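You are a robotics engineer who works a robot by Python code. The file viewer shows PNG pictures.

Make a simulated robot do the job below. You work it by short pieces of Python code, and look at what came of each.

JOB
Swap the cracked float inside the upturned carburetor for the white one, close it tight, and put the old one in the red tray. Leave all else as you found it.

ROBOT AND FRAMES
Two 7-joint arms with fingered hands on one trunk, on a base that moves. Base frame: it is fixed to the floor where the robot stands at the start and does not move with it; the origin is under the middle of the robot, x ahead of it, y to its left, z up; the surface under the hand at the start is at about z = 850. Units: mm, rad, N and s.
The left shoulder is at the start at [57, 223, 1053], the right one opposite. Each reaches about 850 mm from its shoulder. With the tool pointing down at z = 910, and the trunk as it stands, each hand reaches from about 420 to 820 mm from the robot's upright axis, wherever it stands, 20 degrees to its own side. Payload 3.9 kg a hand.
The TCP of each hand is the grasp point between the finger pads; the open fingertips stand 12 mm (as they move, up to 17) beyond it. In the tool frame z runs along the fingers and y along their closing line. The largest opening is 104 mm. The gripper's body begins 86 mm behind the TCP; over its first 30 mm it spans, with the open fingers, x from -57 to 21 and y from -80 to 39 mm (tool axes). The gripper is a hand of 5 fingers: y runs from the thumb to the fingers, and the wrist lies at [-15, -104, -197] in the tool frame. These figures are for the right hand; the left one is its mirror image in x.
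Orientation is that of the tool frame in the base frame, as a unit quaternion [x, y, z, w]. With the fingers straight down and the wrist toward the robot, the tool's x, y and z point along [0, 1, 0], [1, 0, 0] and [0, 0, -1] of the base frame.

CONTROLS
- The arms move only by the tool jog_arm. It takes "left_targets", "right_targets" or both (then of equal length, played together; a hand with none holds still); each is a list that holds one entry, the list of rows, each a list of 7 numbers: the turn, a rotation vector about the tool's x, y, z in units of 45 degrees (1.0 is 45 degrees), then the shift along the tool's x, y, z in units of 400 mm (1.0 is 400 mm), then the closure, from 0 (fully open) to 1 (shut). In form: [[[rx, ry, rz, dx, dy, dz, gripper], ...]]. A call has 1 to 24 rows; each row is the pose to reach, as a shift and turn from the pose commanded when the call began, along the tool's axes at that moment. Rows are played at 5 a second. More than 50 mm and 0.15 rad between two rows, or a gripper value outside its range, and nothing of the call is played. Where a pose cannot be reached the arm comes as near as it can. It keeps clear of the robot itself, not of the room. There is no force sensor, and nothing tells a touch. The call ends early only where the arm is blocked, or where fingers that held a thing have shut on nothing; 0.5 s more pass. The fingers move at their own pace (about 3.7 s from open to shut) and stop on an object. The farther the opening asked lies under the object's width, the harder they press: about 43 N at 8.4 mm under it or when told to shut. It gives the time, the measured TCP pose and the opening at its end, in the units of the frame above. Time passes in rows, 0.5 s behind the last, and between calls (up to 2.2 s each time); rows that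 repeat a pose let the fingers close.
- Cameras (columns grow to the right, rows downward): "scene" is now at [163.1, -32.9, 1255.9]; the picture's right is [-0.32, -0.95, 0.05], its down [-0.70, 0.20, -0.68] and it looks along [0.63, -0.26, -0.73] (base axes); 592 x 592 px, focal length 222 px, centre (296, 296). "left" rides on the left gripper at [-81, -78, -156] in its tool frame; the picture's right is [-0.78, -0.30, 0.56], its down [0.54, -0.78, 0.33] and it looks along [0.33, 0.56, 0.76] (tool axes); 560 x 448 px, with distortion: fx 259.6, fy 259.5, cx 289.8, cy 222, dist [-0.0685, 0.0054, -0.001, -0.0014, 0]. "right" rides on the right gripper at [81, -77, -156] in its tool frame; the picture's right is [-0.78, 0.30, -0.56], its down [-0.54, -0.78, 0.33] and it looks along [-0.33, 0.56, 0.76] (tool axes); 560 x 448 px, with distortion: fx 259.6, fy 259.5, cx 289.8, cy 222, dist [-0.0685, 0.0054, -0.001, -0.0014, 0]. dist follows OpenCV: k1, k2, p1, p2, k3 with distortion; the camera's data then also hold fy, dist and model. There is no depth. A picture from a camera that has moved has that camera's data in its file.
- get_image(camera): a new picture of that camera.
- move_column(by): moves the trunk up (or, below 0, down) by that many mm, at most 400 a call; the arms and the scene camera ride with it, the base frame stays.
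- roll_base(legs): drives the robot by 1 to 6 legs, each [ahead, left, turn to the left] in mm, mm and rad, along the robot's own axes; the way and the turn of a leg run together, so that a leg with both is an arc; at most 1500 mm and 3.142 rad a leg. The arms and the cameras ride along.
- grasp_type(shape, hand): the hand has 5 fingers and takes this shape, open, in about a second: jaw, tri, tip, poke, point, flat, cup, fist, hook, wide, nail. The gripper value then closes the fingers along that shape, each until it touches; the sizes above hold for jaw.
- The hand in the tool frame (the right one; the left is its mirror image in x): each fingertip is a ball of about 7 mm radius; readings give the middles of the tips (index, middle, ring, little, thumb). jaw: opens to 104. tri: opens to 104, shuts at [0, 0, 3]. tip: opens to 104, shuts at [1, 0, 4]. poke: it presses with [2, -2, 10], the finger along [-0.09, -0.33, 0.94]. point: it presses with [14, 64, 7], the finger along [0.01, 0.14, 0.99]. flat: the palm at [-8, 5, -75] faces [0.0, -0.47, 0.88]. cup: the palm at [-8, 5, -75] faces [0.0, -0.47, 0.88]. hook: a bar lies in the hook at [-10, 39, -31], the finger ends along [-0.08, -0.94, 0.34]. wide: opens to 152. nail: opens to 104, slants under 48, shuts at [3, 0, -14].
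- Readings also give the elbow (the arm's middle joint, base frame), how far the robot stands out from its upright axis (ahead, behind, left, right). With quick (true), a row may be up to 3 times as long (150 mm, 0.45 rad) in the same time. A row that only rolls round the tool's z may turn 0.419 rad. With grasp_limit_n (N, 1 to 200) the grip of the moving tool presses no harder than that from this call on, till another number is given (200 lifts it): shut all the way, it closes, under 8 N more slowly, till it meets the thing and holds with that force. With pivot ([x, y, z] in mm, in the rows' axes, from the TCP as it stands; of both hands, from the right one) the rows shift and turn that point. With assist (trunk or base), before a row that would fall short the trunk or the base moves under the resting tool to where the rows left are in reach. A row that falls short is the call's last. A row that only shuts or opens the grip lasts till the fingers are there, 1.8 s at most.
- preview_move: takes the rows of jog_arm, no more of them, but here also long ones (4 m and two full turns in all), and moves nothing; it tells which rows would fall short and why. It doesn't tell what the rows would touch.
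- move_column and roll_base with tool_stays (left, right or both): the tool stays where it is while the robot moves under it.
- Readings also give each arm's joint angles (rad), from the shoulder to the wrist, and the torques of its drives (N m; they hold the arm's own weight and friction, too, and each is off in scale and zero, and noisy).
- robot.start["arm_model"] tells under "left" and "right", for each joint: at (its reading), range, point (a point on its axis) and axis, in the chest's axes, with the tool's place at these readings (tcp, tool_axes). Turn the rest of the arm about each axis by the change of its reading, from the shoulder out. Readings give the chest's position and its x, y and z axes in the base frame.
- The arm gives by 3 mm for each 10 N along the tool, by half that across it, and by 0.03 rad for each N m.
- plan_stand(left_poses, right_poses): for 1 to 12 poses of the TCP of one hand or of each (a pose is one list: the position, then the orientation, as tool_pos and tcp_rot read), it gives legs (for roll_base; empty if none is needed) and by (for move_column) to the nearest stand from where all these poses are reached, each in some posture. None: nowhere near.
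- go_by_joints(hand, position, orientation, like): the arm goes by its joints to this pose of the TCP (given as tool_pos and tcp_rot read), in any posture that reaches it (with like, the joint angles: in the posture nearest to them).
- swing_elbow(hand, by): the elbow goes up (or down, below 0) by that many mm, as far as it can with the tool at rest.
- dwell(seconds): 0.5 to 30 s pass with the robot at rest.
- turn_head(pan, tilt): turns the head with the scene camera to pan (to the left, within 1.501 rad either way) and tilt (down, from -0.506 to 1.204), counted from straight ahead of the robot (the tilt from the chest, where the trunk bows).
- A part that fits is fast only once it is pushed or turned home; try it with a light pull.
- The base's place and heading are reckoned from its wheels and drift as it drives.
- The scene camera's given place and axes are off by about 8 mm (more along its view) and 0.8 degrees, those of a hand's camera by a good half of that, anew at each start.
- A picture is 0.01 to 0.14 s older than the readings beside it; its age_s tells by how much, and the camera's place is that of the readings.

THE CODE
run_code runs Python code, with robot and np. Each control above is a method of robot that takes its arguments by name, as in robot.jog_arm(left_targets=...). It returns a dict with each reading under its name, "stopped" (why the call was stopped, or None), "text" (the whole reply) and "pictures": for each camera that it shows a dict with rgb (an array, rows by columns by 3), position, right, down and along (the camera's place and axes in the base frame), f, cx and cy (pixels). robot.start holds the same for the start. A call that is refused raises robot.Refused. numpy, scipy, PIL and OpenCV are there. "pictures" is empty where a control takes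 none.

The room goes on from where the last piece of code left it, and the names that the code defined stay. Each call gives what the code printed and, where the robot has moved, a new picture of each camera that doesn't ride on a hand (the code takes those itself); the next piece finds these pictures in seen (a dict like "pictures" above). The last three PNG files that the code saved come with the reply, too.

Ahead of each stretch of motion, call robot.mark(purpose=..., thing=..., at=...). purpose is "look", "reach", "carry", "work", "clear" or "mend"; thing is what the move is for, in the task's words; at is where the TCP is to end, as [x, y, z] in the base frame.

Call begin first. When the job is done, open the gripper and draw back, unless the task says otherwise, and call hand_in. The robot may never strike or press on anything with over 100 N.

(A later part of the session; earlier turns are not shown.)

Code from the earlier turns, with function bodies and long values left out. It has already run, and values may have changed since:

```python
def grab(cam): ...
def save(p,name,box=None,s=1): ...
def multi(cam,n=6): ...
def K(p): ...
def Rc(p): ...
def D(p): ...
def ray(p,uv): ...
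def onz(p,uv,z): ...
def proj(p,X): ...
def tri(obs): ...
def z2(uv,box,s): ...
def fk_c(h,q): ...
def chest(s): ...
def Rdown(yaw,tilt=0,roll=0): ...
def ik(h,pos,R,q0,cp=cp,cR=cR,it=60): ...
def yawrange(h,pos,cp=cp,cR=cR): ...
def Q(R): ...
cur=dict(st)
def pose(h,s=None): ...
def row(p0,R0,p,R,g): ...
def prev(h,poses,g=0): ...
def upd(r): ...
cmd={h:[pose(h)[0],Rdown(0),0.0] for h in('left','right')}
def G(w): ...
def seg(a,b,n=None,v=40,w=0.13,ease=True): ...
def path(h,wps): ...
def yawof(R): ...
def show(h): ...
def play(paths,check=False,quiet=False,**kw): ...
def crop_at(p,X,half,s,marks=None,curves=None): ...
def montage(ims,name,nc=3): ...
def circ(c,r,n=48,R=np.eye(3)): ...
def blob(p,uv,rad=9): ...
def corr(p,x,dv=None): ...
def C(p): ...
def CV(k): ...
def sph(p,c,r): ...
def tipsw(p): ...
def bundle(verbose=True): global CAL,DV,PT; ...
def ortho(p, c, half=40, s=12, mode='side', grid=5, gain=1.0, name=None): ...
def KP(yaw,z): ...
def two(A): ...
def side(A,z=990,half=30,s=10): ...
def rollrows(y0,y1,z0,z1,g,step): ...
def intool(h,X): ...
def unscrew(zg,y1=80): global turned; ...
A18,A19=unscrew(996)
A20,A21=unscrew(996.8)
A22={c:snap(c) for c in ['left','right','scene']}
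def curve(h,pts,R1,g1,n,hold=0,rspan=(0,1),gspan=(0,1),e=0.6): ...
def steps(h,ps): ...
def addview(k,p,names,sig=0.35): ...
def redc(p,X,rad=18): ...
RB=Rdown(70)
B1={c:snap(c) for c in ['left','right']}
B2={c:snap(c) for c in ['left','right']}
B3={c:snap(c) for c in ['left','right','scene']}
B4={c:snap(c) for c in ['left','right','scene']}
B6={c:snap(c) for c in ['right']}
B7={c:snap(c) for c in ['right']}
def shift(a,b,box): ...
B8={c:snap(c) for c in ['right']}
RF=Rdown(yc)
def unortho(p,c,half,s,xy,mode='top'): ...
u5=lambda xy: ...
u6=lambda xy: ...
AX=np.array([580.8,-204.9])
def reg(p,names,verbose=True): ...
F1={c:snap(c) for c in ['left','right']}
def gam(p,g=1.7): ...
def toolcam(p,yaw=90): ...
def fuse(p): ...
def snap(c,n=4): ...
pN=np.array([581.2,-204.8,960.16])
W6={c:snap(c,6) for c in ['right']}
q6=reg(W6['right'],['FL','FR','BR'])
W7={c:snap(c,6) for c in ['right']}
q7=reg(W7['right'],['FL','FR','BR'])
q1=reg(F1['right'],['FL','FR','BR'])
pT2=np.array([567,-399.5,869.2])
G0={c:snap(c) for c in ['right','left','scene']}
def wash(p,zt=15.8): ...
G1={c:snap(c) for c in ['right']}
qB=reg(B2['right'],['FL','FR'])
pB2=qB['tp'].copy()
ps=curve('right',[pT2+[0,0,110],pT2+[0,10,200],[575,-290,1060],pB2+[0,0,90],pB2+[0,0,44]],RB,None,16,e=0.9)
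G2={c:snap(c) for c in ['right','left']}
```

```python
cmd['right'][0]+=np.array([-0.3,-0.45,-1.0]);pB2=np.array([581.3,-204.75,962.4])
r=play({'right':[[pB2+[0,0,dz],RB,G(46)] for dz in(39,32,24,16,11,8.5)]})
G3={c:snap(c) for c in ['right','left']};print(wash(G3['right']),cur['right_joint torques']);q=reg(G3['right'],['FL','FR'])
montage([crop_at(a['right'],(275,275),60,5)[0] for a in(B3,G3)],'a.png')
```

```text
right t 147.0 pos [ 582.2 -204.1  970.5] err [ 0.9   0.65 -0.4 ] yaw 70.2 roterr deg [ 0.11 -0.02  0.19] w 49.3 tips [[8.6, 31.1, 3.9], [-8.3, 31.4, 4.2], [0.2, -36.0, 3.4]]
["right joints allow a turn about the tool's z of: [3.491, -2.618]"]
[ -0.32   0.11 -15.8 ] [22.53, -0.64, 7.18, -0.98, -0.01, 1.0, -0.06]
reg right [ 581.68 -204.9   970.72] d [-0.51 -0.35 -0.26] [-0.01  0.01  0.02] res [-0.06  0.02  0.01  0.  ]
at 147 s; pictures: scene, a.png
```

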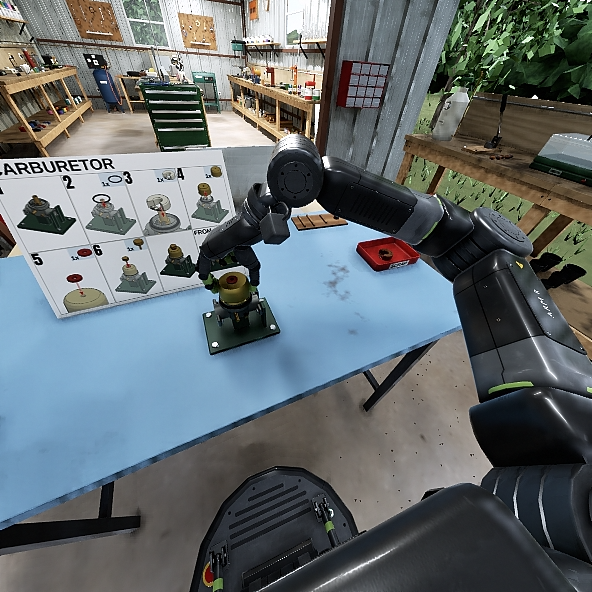

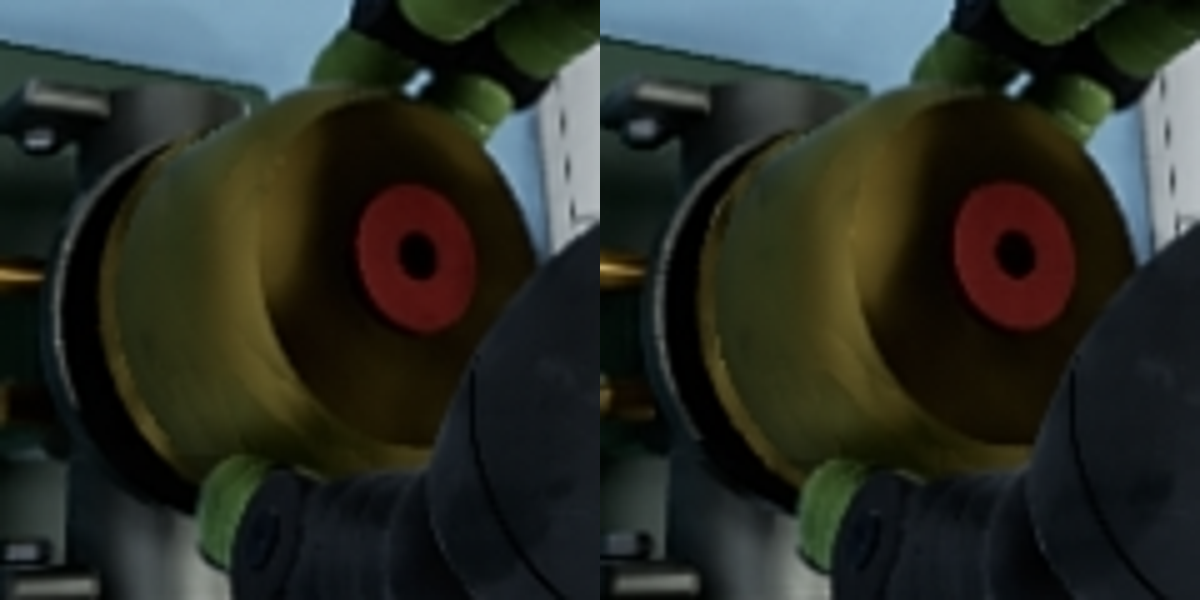

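```python
pB2=pB2+[-0.4,0.1,0]
r=play({'right':[[pB2+[0,0,dz],RB,G(46)] for dz in(5.5,2.5,0,-1.2,-2)]})
G4={c:snap(c) for c in ['right','left']};print(wash(G4['right']),cur['right_joint torques']);q=reg(G4['right'],['FL','FR'])
montage([crop_at(gam(a['right']),(275,275),60,6)[0] for a in(B2,G4)],'a.png')
montage([ortho(C(a['left']),[*AX,955],50,6,gain=1.2) for a in(B2,G4)],'b.png')
```

```text
right t 148.0 pos [ 582.  -204.8  961.9] err [ 1.1  -0.15  1.5 ] yaw 70.2 roterr deg [ 0.21 -0.15  0.19] w 48.8 tips [[8.6, 31.1, 3.9], [-8.3, 31.4, 4.2], [0.2, -36.0, 3.4]]
["right joints allow a turn about the tool's z of: [3.491, -2.793]"]
[ -0.63   0.32 -15.8 ] [21.56, 0.56, 6.59, -0.51, 0.02, 0.3, -0.06]
reg right [ 581.22 -204.61  961.63] d [-0.27  0.14 -0.28] [-0.    0.    0.02] res [-0.05  0.02  0.02 -0.03]
at 148 s; pictures: scene, a.png, b.png
```

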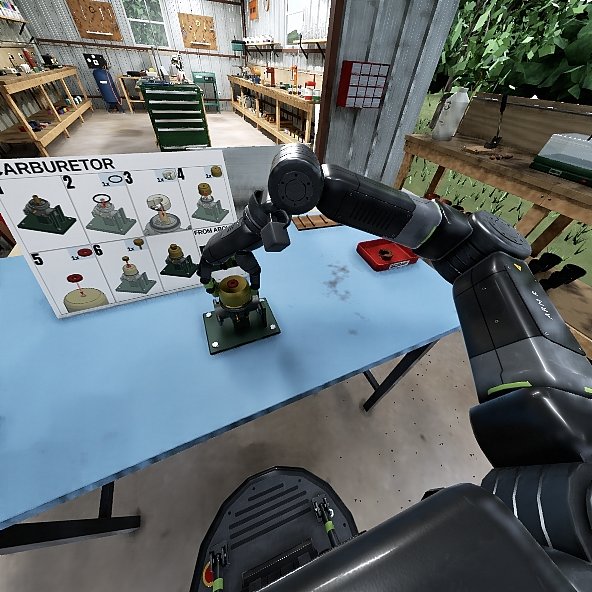

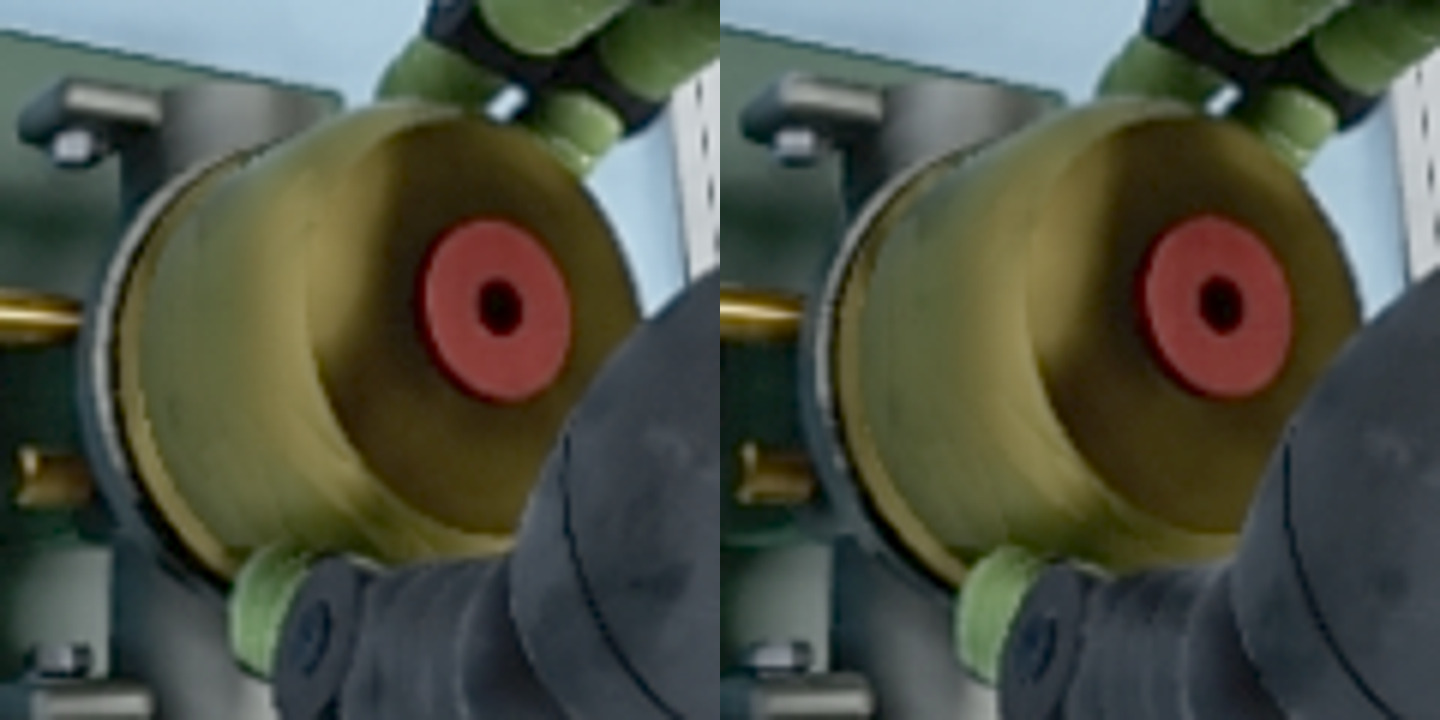

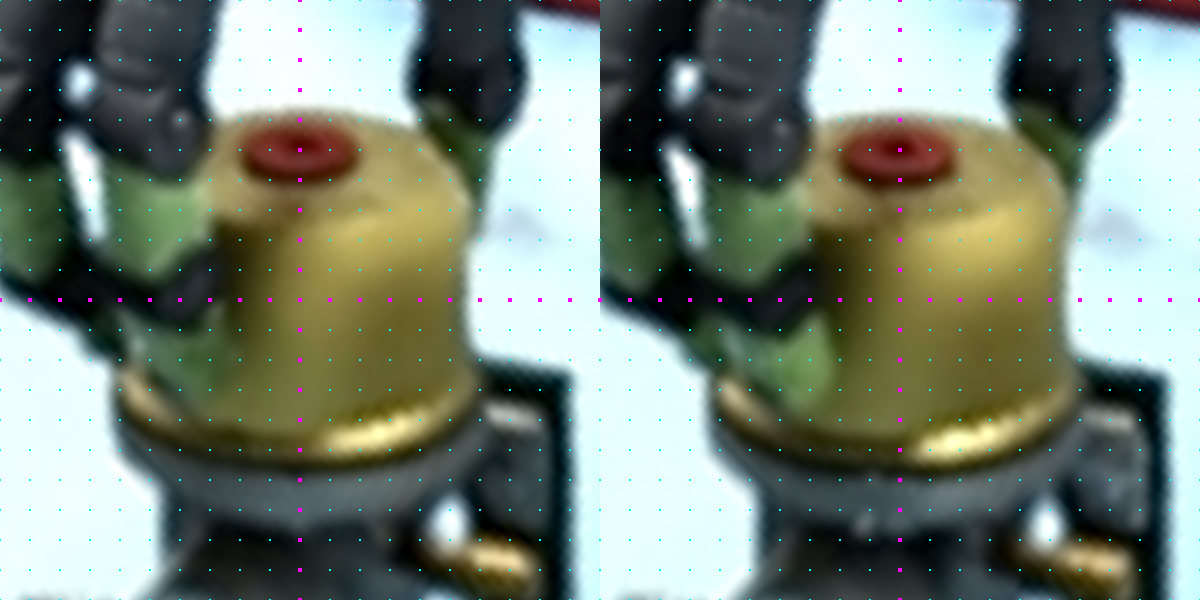

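```python
robot.mark(purpose='clear',thing='carburetor float bowl',at=[535,-380,935])
r=play({'right':[[pB2+[0,0,-0.5],RB,G(50)],[pB2+[0,0,-0.5],RB,G(78)]]})
G5={c:snap(c) for c in ['right']};q=reg(G5['right'],['FL','FR'])
print('washer now',onz(q,redc(G5['right'],[*AX,978],22),978.2),'before',onz(qB,redc(B2['right'],[*AX,978],22),978.2))
pS=np.array([580.6,-205.6,1014])
pr=curve('right',[pB2+[0,0,90],[570,-250,1060],[540,-370,1050],[535,-380,935]],None,None,11,e=0.7);pr+=[pr[-1]]*13
pl=curve('left',[[560,-100,1050],pS+[0,0,50],pS],Rdown(80),None,21,hold=3,e=0.8)
print(steps('left',pl),steps('right',pr),np.c_[[p[0] for p in pr],[p[0] for p in pl]])
play({'left':pl,'right':pr},check=True)
```

```text
right t 149.7 pos [ 581.2 -205.4  961.5] err [ 0.3  -0.75 -0.4 ] yaw 70.2 roterr deg [ 0.11 -0.02  0.19] w 80.1 tips [[8.9, 46.3, 4.0], [-9.8, 47.1, 3.5], [-0.2, -46.9, 3.2]]
["right joints allow a turn about the tool's z of: [3.491, -2.793]"]
reg right [ 580.66 -204.75  962.43] d [-0.18 -0.12 -0.26] [-0.02  0.    0.07] res [-0.16  0.02  0.12 -0.01]
washer now [ 581.16 -204.65  978.2 ] before [ 581.63 -204.74  978.2 ]
(np.float64(34.744133606461865), 0.13957060176006955) (np.float64(44.56244917440714), 0.0) [[ 580.86 -204.83  970.84  480.    170.   1020.  ]
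 [ 580.56 -206.08  985.3   480.    170.   1020.  ]
 [ 579.1  -212.07 1008.32  480.    170.   1020.  ]
 [ 573.81 -233.59 1033.46  481.16  166.09 1020.43]
 [ 563.98 -272.91 1041.72  482.69  160.9  1021.01]
 [ 553.29 -314.81 1030.97  484.95  153.23 1021.87]
 [ 544.49 -348.16 1007.54  488.22  142.14 1023.1 ]
 [ 539.05 -367.67  980.25  492.66  126.96 1024.79]
 [ 536.49 -376.03  958.05  498.35  107.4  1026.97]
 [ 535.45 -378.95  943.87  505.23   83.55 1029.61]
 [ 535.   -380.    935.    513.12   55.87 1032.64]
 [ 535.   -380.    935.    521.77   25.16 1035.92]
 [ 535.   -380.    935.    530.82   -7.5  1039.23]
 [ 535.   -380.    935.    539.9   -40.9  1042.34]
 [ 535.   -380.    935.    548.63  -73.72 1044.91]
 [ 535.   -380.    935.    556.66 -104.72 1046.6 ]
 [ 535.   -380.    935.    563.73 -132.77 1047.05]
 [ 535.   -380.    935.    569.64 -157.   1045.87]
 [ 535.   -380.    935.    574.26 -176.69 1042.73]
 [ 535.   -380.    935.    577.55 -191.25 1037.39]
 [ 535.   -380.    935.    579.48 -200.17 1030.29]
 [ 535.   -380.    935.    580.3  -204.1  1023.37]
 [ 535.   -380.    935.    580.55 -205.35 1018.09]
 [ 535.   -380.    935.    580.6  -205.6  1014.  ]]
24 every row is in reach
left fingertips at the last pose, as now bent (base frame): [[592.0, -191.0, 1010.0], [575.0, -186.0, 1010.0], [556.0, -204.0, 1080.0], [544.0, -203.0, 1085.0], [579.0, -221.0, 1012.0]]
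right fingertips at the last pose, as now bent (base frame): [[543.0, -333.0, 931.0], [560.0, -339.0, 932.0], [557.0, -394.0, 992.0], [568.0, -400.0, 999.0], [520.0, -424.0, 933.0]]
at 150 s; pictures: scene
```

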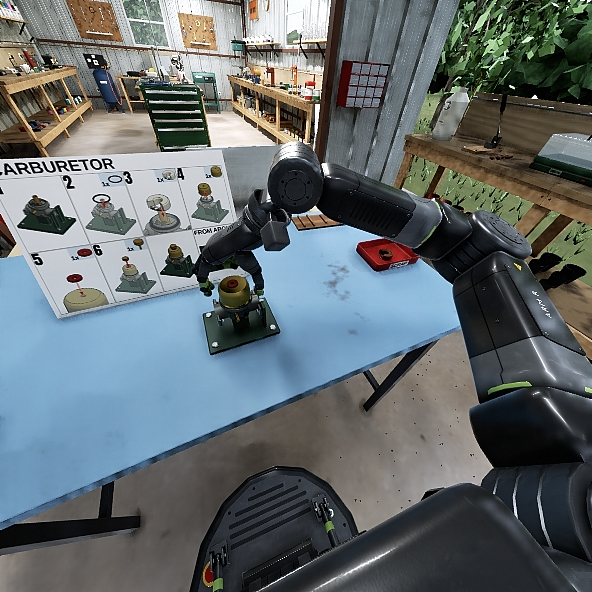

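```python
robot.mark(purpose='carry',thing='carburetor thumb screw: back into its hole',at=[580.6,-205.6,997])
r=play({'left':pl,'right':pr})
S0={c:snap(c,6) for c in ['right','left','scene']};ql=reg(S0['left'],['BL','BR','FR']);print(cur['left_joint torques'])
montage([ortho(C(S0['right']),[*AX,995],30,13,gain=1.7),crop_at(S0['left'],(300,272),30,13)[0]],'a.png')
crop_at(S0['scene'],[*AX,995],25,16)[0].save('b.png')
for a in(A21,A22,A19):reg(a['left'],['BL','BR','FR'])
```

```text
left t 155.8 pos [ 582.1 -206.4 1013. ] err [ 1.5 -0.8 -1. ] yaw 80.1 roterr deg [ 0.1  -0.12  0.13] w 19.1 tips [[-9.3, 15.9, 3.6], [8.7, 16.7, 3.9], [0.1, -17.1, 2.4]]
right t 155.8 pos [ 535.6 -380.4  935.4] err [ 0.6 -0.4  0.4] yaw 70.2 roterr deg [ 0.23 -0.04  0.19] w 80.1 tips [[8.9, 46.3, 4.0], [-9.8, 47.1, 3.5], [-0.2, -46.9, 3.2]]
["left joints allow a turn about the tool's z of: [4.363, -0.175]", "right joints allow a turn about the tool's z of: [2.443, -2.443]"]
reg left [ 581.26 -206.16 1014.21] d [-0.34 -0.14  0.26] [-0.04  0.04 -0.05] res [ 0.11  0.12  0.18 -0.11 -0.3   0.03]
[14.95, 6.45, 4.86, -0.85, -0.81, -0.82, -0.06]
reg left [ 580.95 -204.23 1001.68] d [-0.17  0.24 -0.3 ] [-0.02  0.02  0.  ] res [ 0.04  0.2   0.13 -0.13 -0.18 -0.03]
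reg left [ 581.67 -203.66 1021.14] d [ 0.04 -0.43  0.39] [-0.04  0.02 -0.07] res [ 0.14 -0.01  0.13 -0.02 -0.25  0.05]
reg left [ 581.66 -205.25  997.55] d [-0.35  0.09 -0.01] [ 0.01  0.02 -0.01] res [-0.18  0.15  0.28  0.12 -0.16 -0.24]
at 156 s; pictures: scene, a.png, b.png
```

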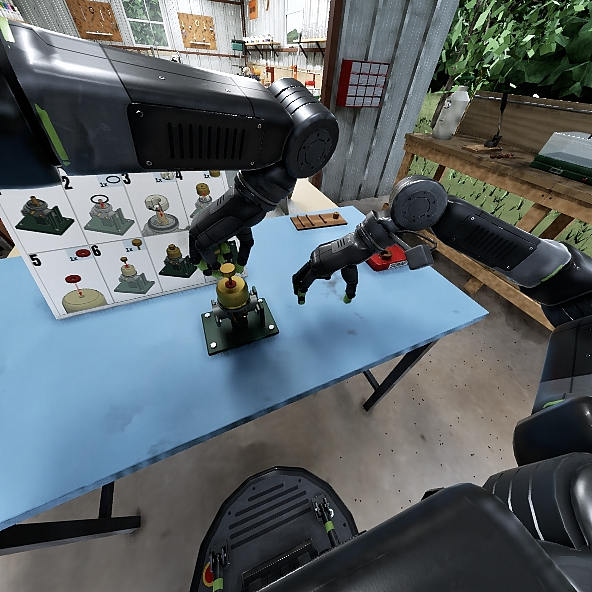

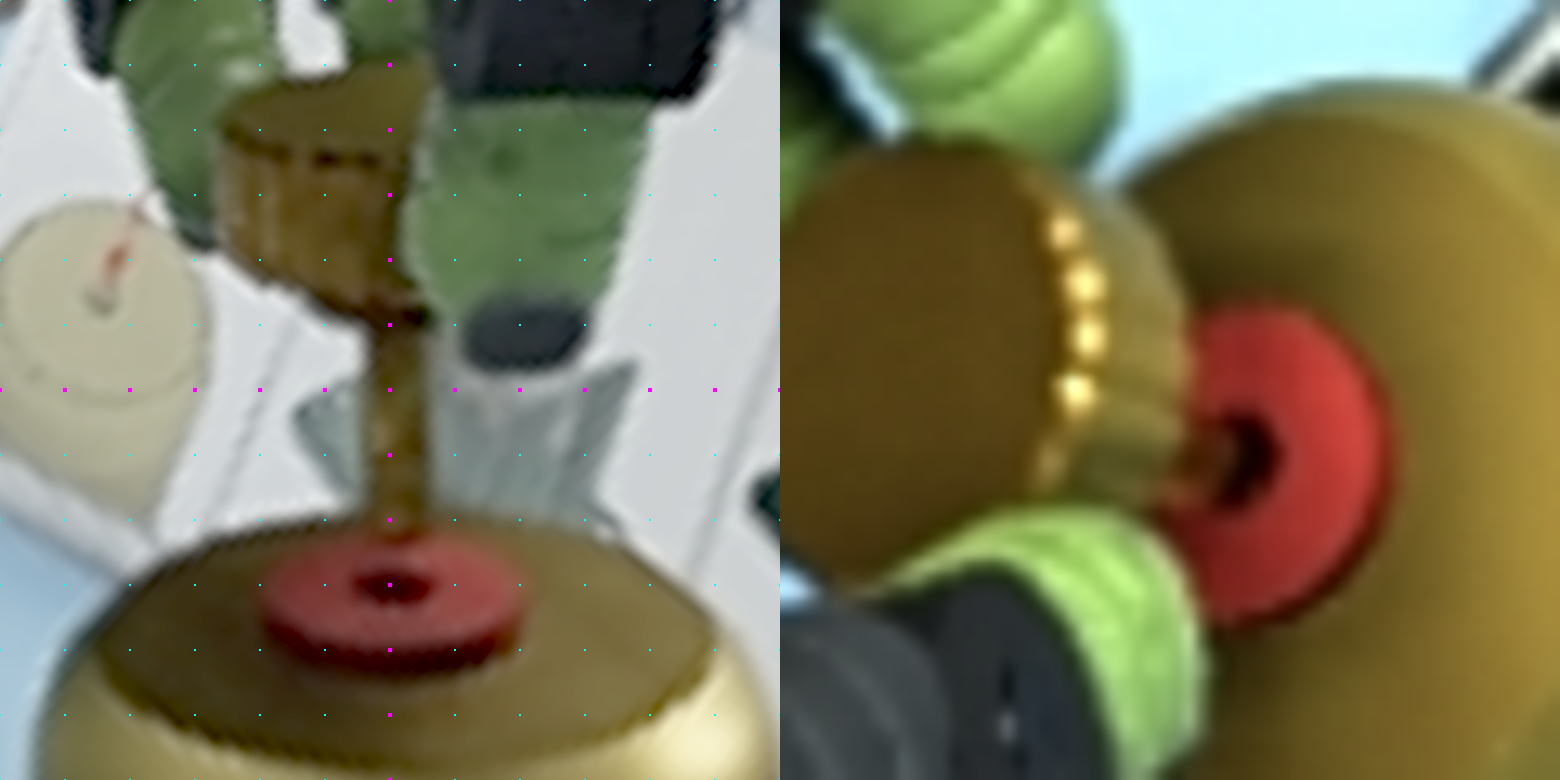

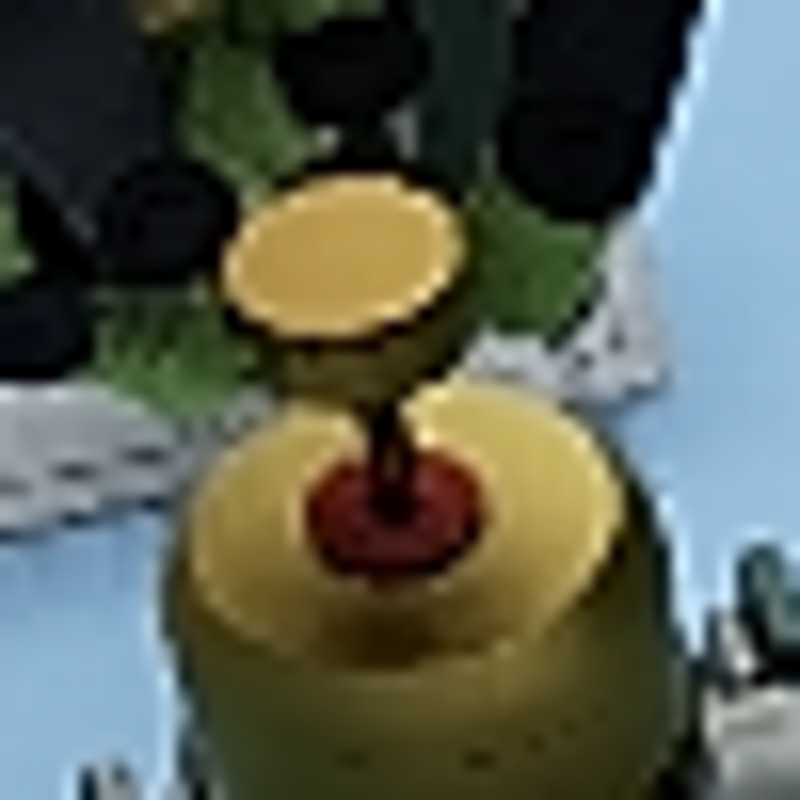

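```python
Wc=onz(ql,redc(S0['left'],[*AX,978],16),978.2)
montage([ortho(ql,[*AX,985],20,16,gain=1.4),ortho(reg(A22['left'],['BL','BR','FR']),[*AX,985],20,16,gain=1.4)],'a.png')
d=np.r_[AX,0]-ql['position'];d[2]=0;d/=np.linalg.norm(d);print('ex left',np.cross(d,[0,0,1]))
sc=S0['scene'];Ws=onz(sc,z2((395,515),crop_at(sc,[*AX,995],25,16)[1],16),978.2)
ortho(sc,Ws+[0,0,15],30,12,gain=1.4,name='b.png');print(sc['position'])
```

```text
reg left [ 581.67 -203.66 1021.14] d [ 0.04 -0.43  0.39] [-0.04  0.02 -0.07] res [ 0.14 -0.01  0.13 -0.02 -0.25  0.05]
ex left [ 0.8  0.6 -0. ]
[ 280.6 -207.  1256.3]
at 156 s; pictures: a.png, b.png
```

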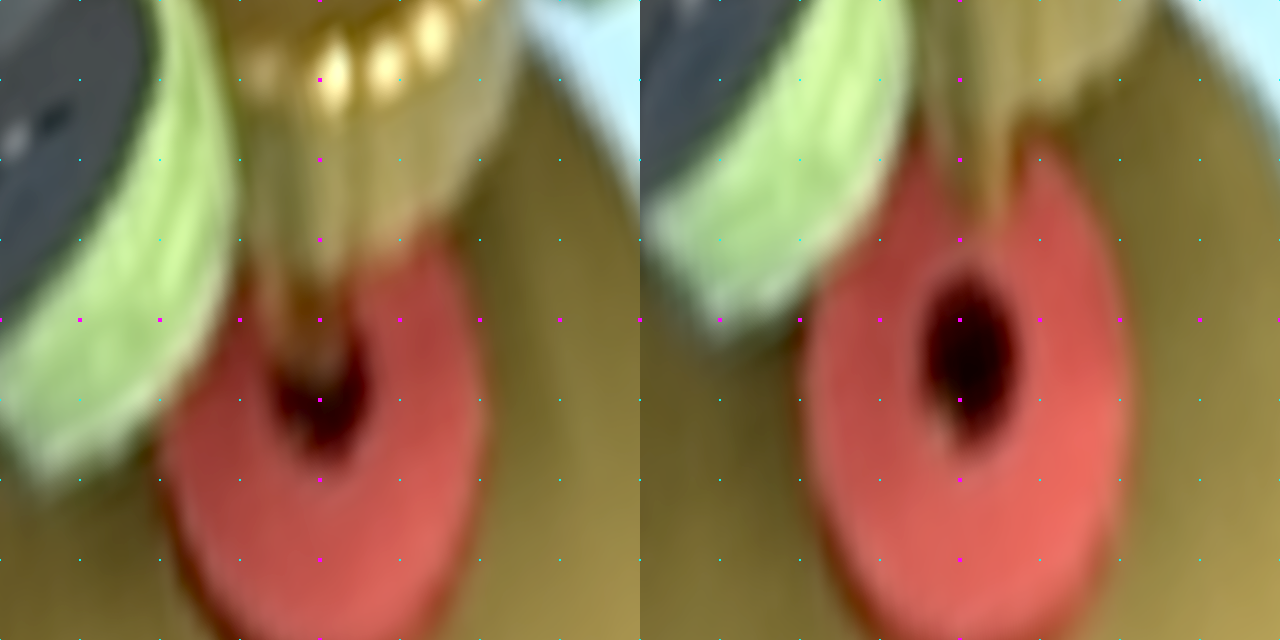

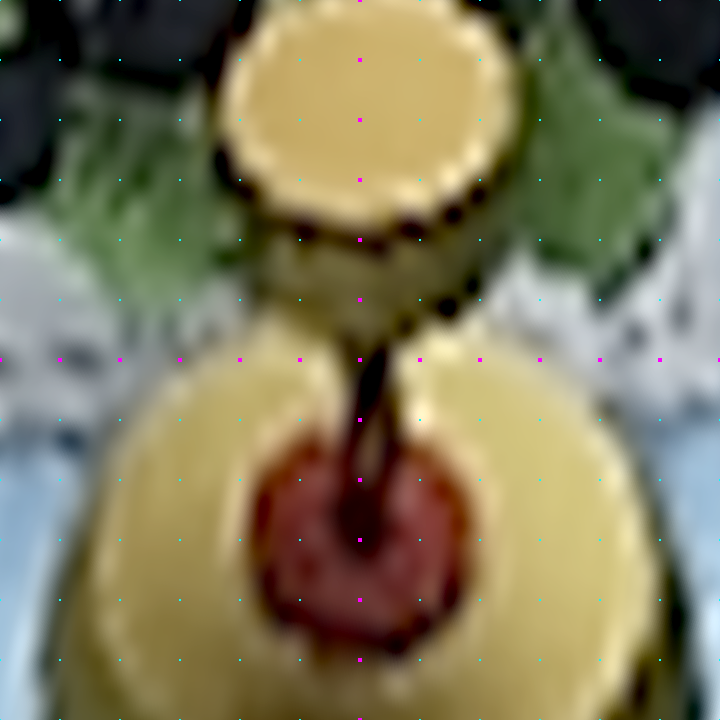

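```python
RS=Rdown(80);pS=pS+[0,0.9,0]
r=play({'left':[[pS+[0,0,dz],RS,G(15)] for dz in(-1.5,-3.2)]})
S1={c:snap(c,6) for c in ['right','left','scene']};ql=reg(S1['left'],['BL','BR','FR']);print(cur['left_joint torques'])
def three(S_,ql):
    montage([ortho(C(S_['right']),[*AX,990],20,15,gain=1.7),ortho(ql,[*AX,985],20,15,gain=1.4),ortho(S_['scene'],Ws+[0,0,10],20,15,gain=1.4)],'a.png')
three(S1,ql)
```

```text
left t 156.4 pos [ 581.2 -205.4 1010. ] err [ 0.6 -0.7 -0.8] yaw 80.1 roterr deg [ 0.1  -0.12  0.13] w 19.1 tips [[-9.3, 15.9, 3.6], [8.7, 16.7, 3.9], [0.1, -17.1, 2.4]]
["left joints allow a turn about the tool's z of: [4.363, -0.349]"]
reg left [ 581.09 -204.75 1010.95] d [-0.59  0.16  0.75] [0.   0.02 0.07] res [-0.04 -0.02 -0.05 -0.2   0.03  0.23]
[14.39, 6.82, 4.66, -0.8, -0.88, -0.96, -0.15]
at 156 s; pictures: scene, a.png
```

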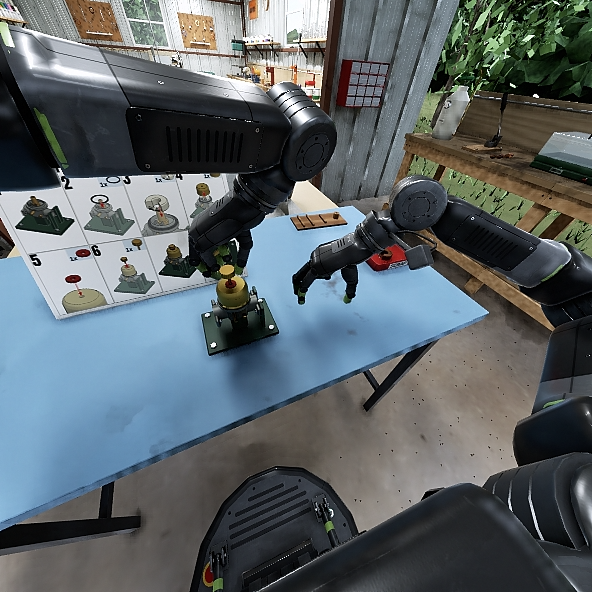

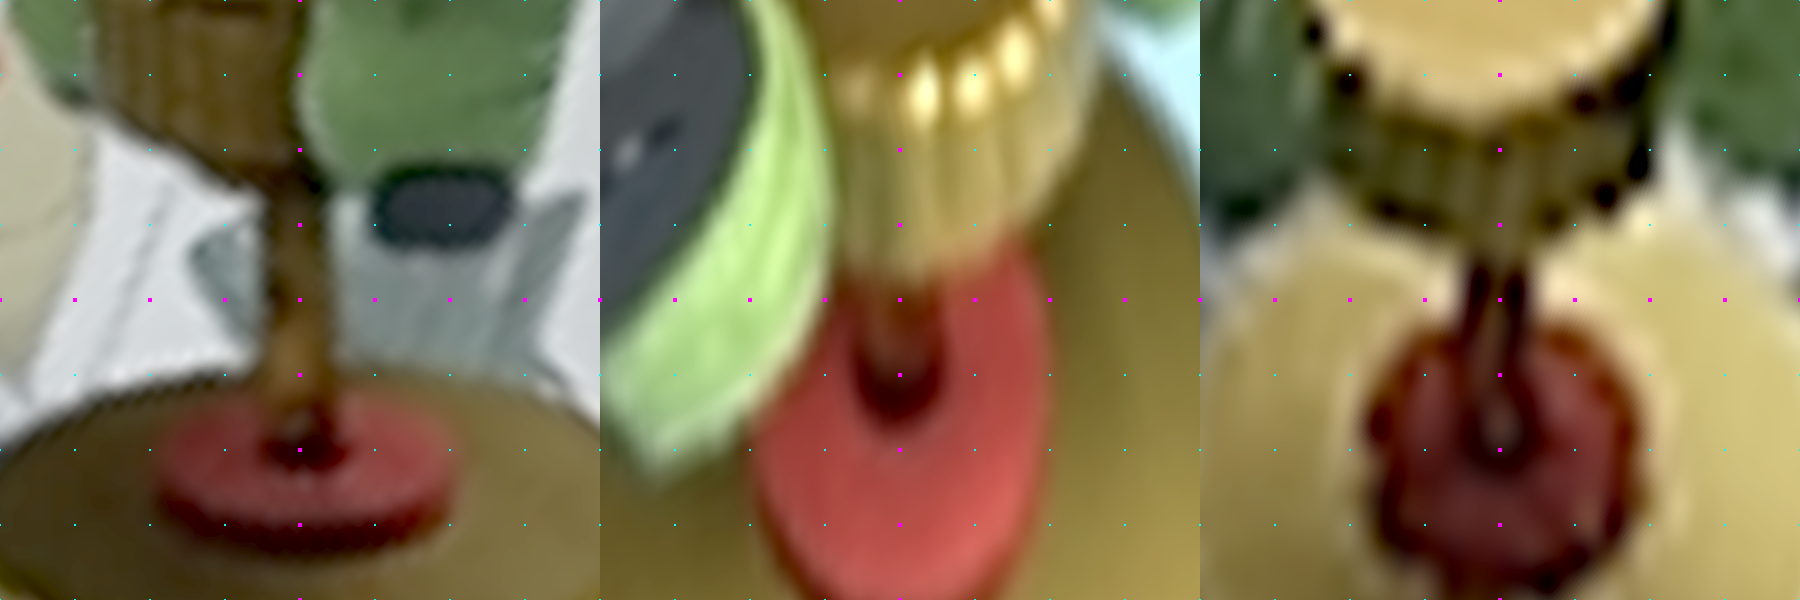

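```python
pS=pS+[0.25,-0.2,0]
r=play({'left':[[np.r_[pS[:2],z],RS,G(15)] for z in(1009,1007,1005,1003,1001)]})
S2={c:snap(c,6) for c in ['right','left','scene']};ql=reg(S2['left'],['BL','BR','FR']);print(cur['left_joint torques'])
three(S2,ql)
montage([crop_at(a['left'],(295,272),35,8)[0] for a in(A21,S1,S2)],'b.png')
```

```text
left t 157.6 pos [ 580.9 -204.1 1006.4] err [0.05 0.8  5.4 ] yaw 80.2 roterr deg [-0.03 -0.34  0.24] w 19.4 tips [[-8.7, 15.9, 2.6], [8.7, 16.7, 3.9], [0.1, -17.1, 2.4]]
["left joints allow a turn about the tool's z of: [4.538, -0.349]"]
reg left [ 581.25 -204.04 1006.84] d [ 0.08 -0.05  0.47] [-0.01  0.01 -0.01] res [-0.07  0.09  0.25 -0.03 -0.22 -0.05]
[9.69, 3.05, 3.66, 1.2, -0.11, 0.39, -0.21]
at 158 s; pictures: scene, a.png, b.png
```

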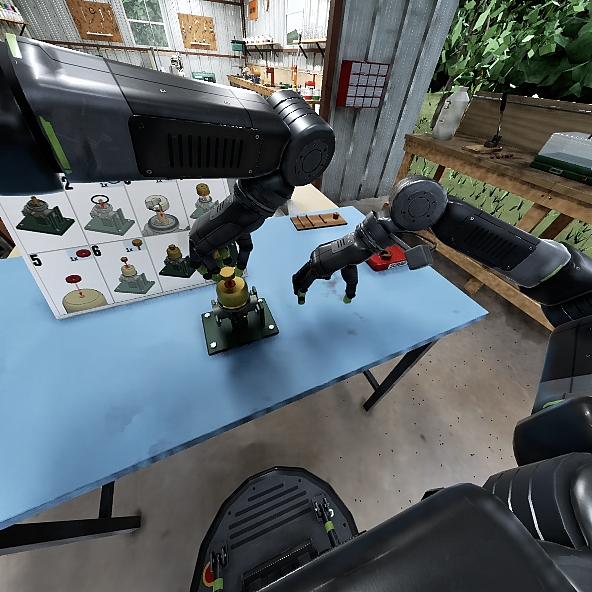

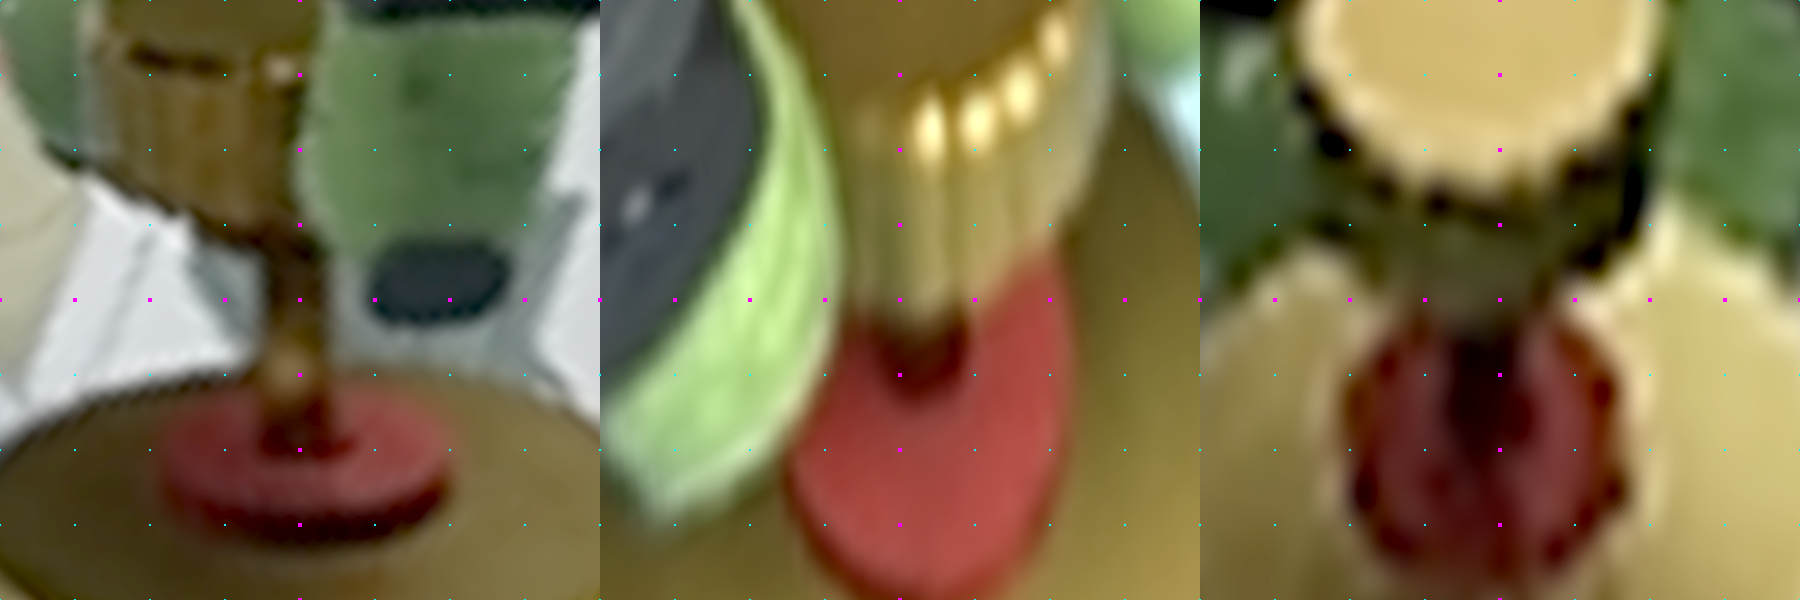

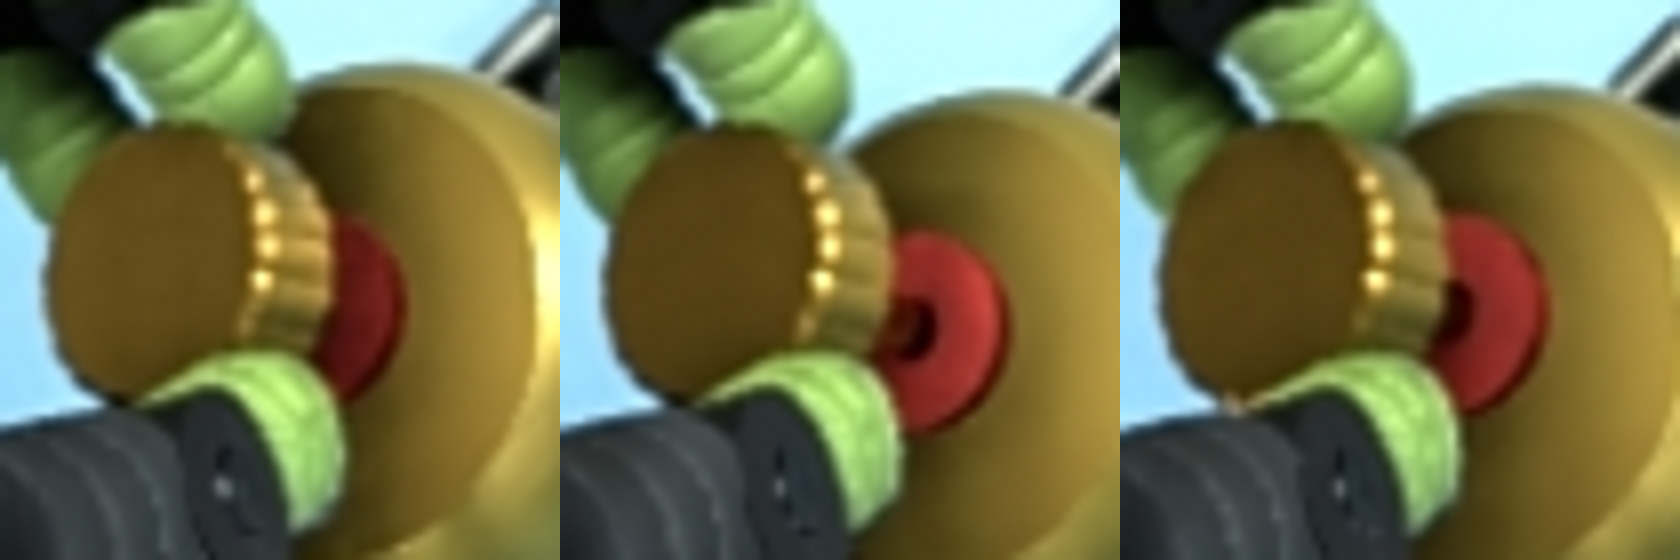

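```python
robot.mark(purpose='mend',thing='carburetor thumb screw: centre the tip in the hole',at=[581.2,-205.3,1007])
pS=np.array([580.75,-205.9,1007])
r=play({'left':[[np.array([580.85,-205.0,1005.5]),RS,G(15)],[np.array([580.75,-205.9,1007.0]),RS,G(15)]]})
S3={c:snap(c,6) for c in ['right','left','scene']};ql=reg(S3['left'],['BL','BR','FR']);print(cur['left_joint torques'])
three(S3,ql)
montage([crop_at(a['left'],(295,272),35,8)[0] for a in(S1,S2,S3)],'b.png')
```

```text
left t 158.4 pos [ 580.9 -205.7 1006.1] err [ 0.15  0.2  -0.9 ] yaw 80.1 roterr deg [ 0.1  -0.12  0.13] w 19.4 tips [[-8.7, 15.9, 2.6], [8.7, 16.7, 3.9], [0.1, -17.1, 2.4]]
["left joints allow a turn about the tool's z of: [4.538, -0.349]"]
reg left [ 581.05 -205.55 1006.12] d [-0.03  0.73  0.37] [ 0.02  0.01 -0.03] res [ 0.02 -0.01  0.08  0.01 -0.13 -0.04]
[14.01, 5.09, 4.79, -0.7, -0.83, -0.88, -0.07]
at 158 s; pictures: scene, a.png, b.png
```

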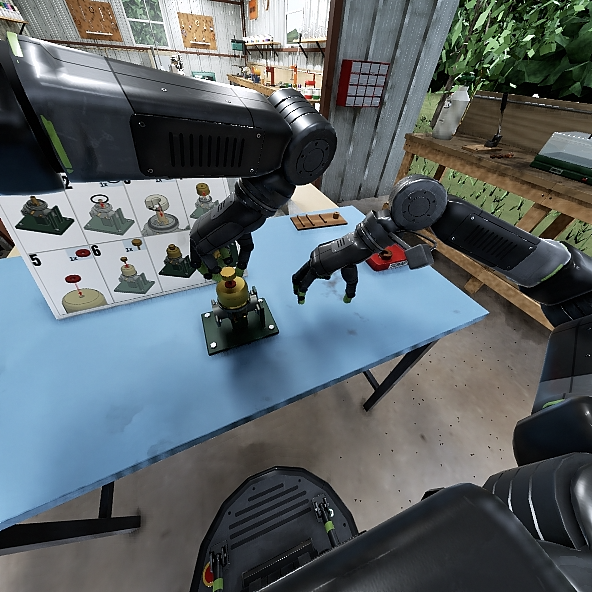

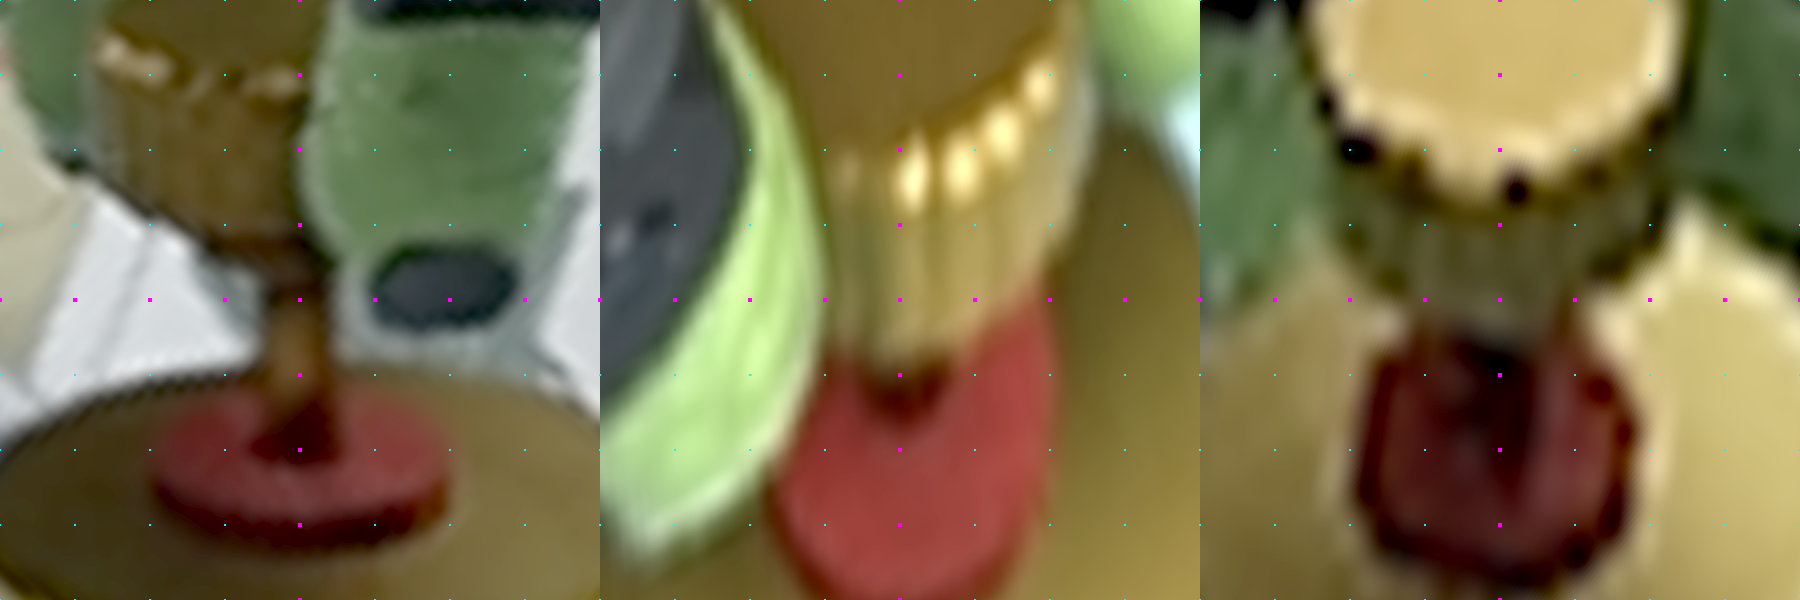

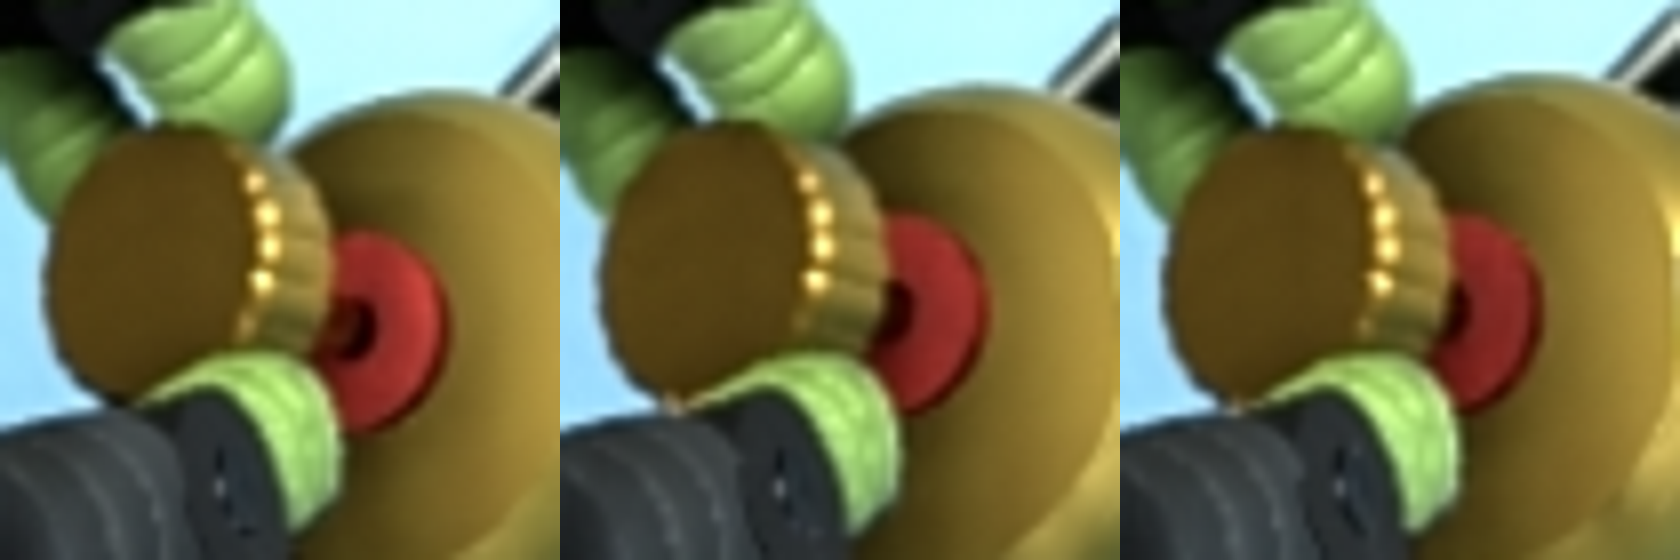

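```python
robot.mark(purpose='carry',thing='carburetor thumb screw: back into its hole',at=[581,-205.5,996])
pS=np.array([580.85,-205.8,1007])
r=play({'left':[[np.r_[pS[:2],z],RS,G(15)] for z in(1005.3,1003.5,1001.8)]})
S4={c:snap(c,4) for c in ['left']};ql=reg(S4['left'],['BL','BR','FR']);print(cur['left_joint torques'])
if ql['tp'][2]<1002.8:
    r=play({'left':[[np.r_[pS[:2],z],RS,G(15)] for z in(1000,998.3,996.8)]})
S5={c:snap(c,6) for c in ['right','left','scene']};ql=reg(S5['left'],['BL','BR','FR']);print(cur['left_joint torques'])
three(S5,ql)
montage([crop_at(a['left'],(295,272),35,8)[0] for a in(A19,S4,S5)],'b.png')
```

```text
left t 159.3 pos [ 581.2 -205.8 1002.6] err [0.35 0.   0.8 ] yaw 80.1 roterr deg [-0.02 -0.23  0.13] w 19.3 tips [[-8.7, 15.9, 2.6], [8.7, 16.7, 3.9], [0.1, -17.1, 2.4]]
["left joints allow a turn about the tool's z of: [4.538, -0.349]"]
reg left [ 581.09 -205.29 1003.01] d [-0.26  0.72  0.4 ] [ 0.02  0.02 -0.07] res [-0.04  0.06  0.25  0.1  -0.27 -0.19]
[14.8, 6.16, 4.59, -1.02, -0.77, -1.08, -0.16]
reg left [ 581.09 -205.27 1003.  ] d [-0.26  0.74  0.38] [ 0.02  0.02 -0.07] res [-0.04  0.06  0.23  0.1  -0.26 -0.18]
[14.8, 6.16, 4.59, -1.02, -0.77, -1.08, -0.16]
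at 159 s; pictures: scene, a.png, b.png
```

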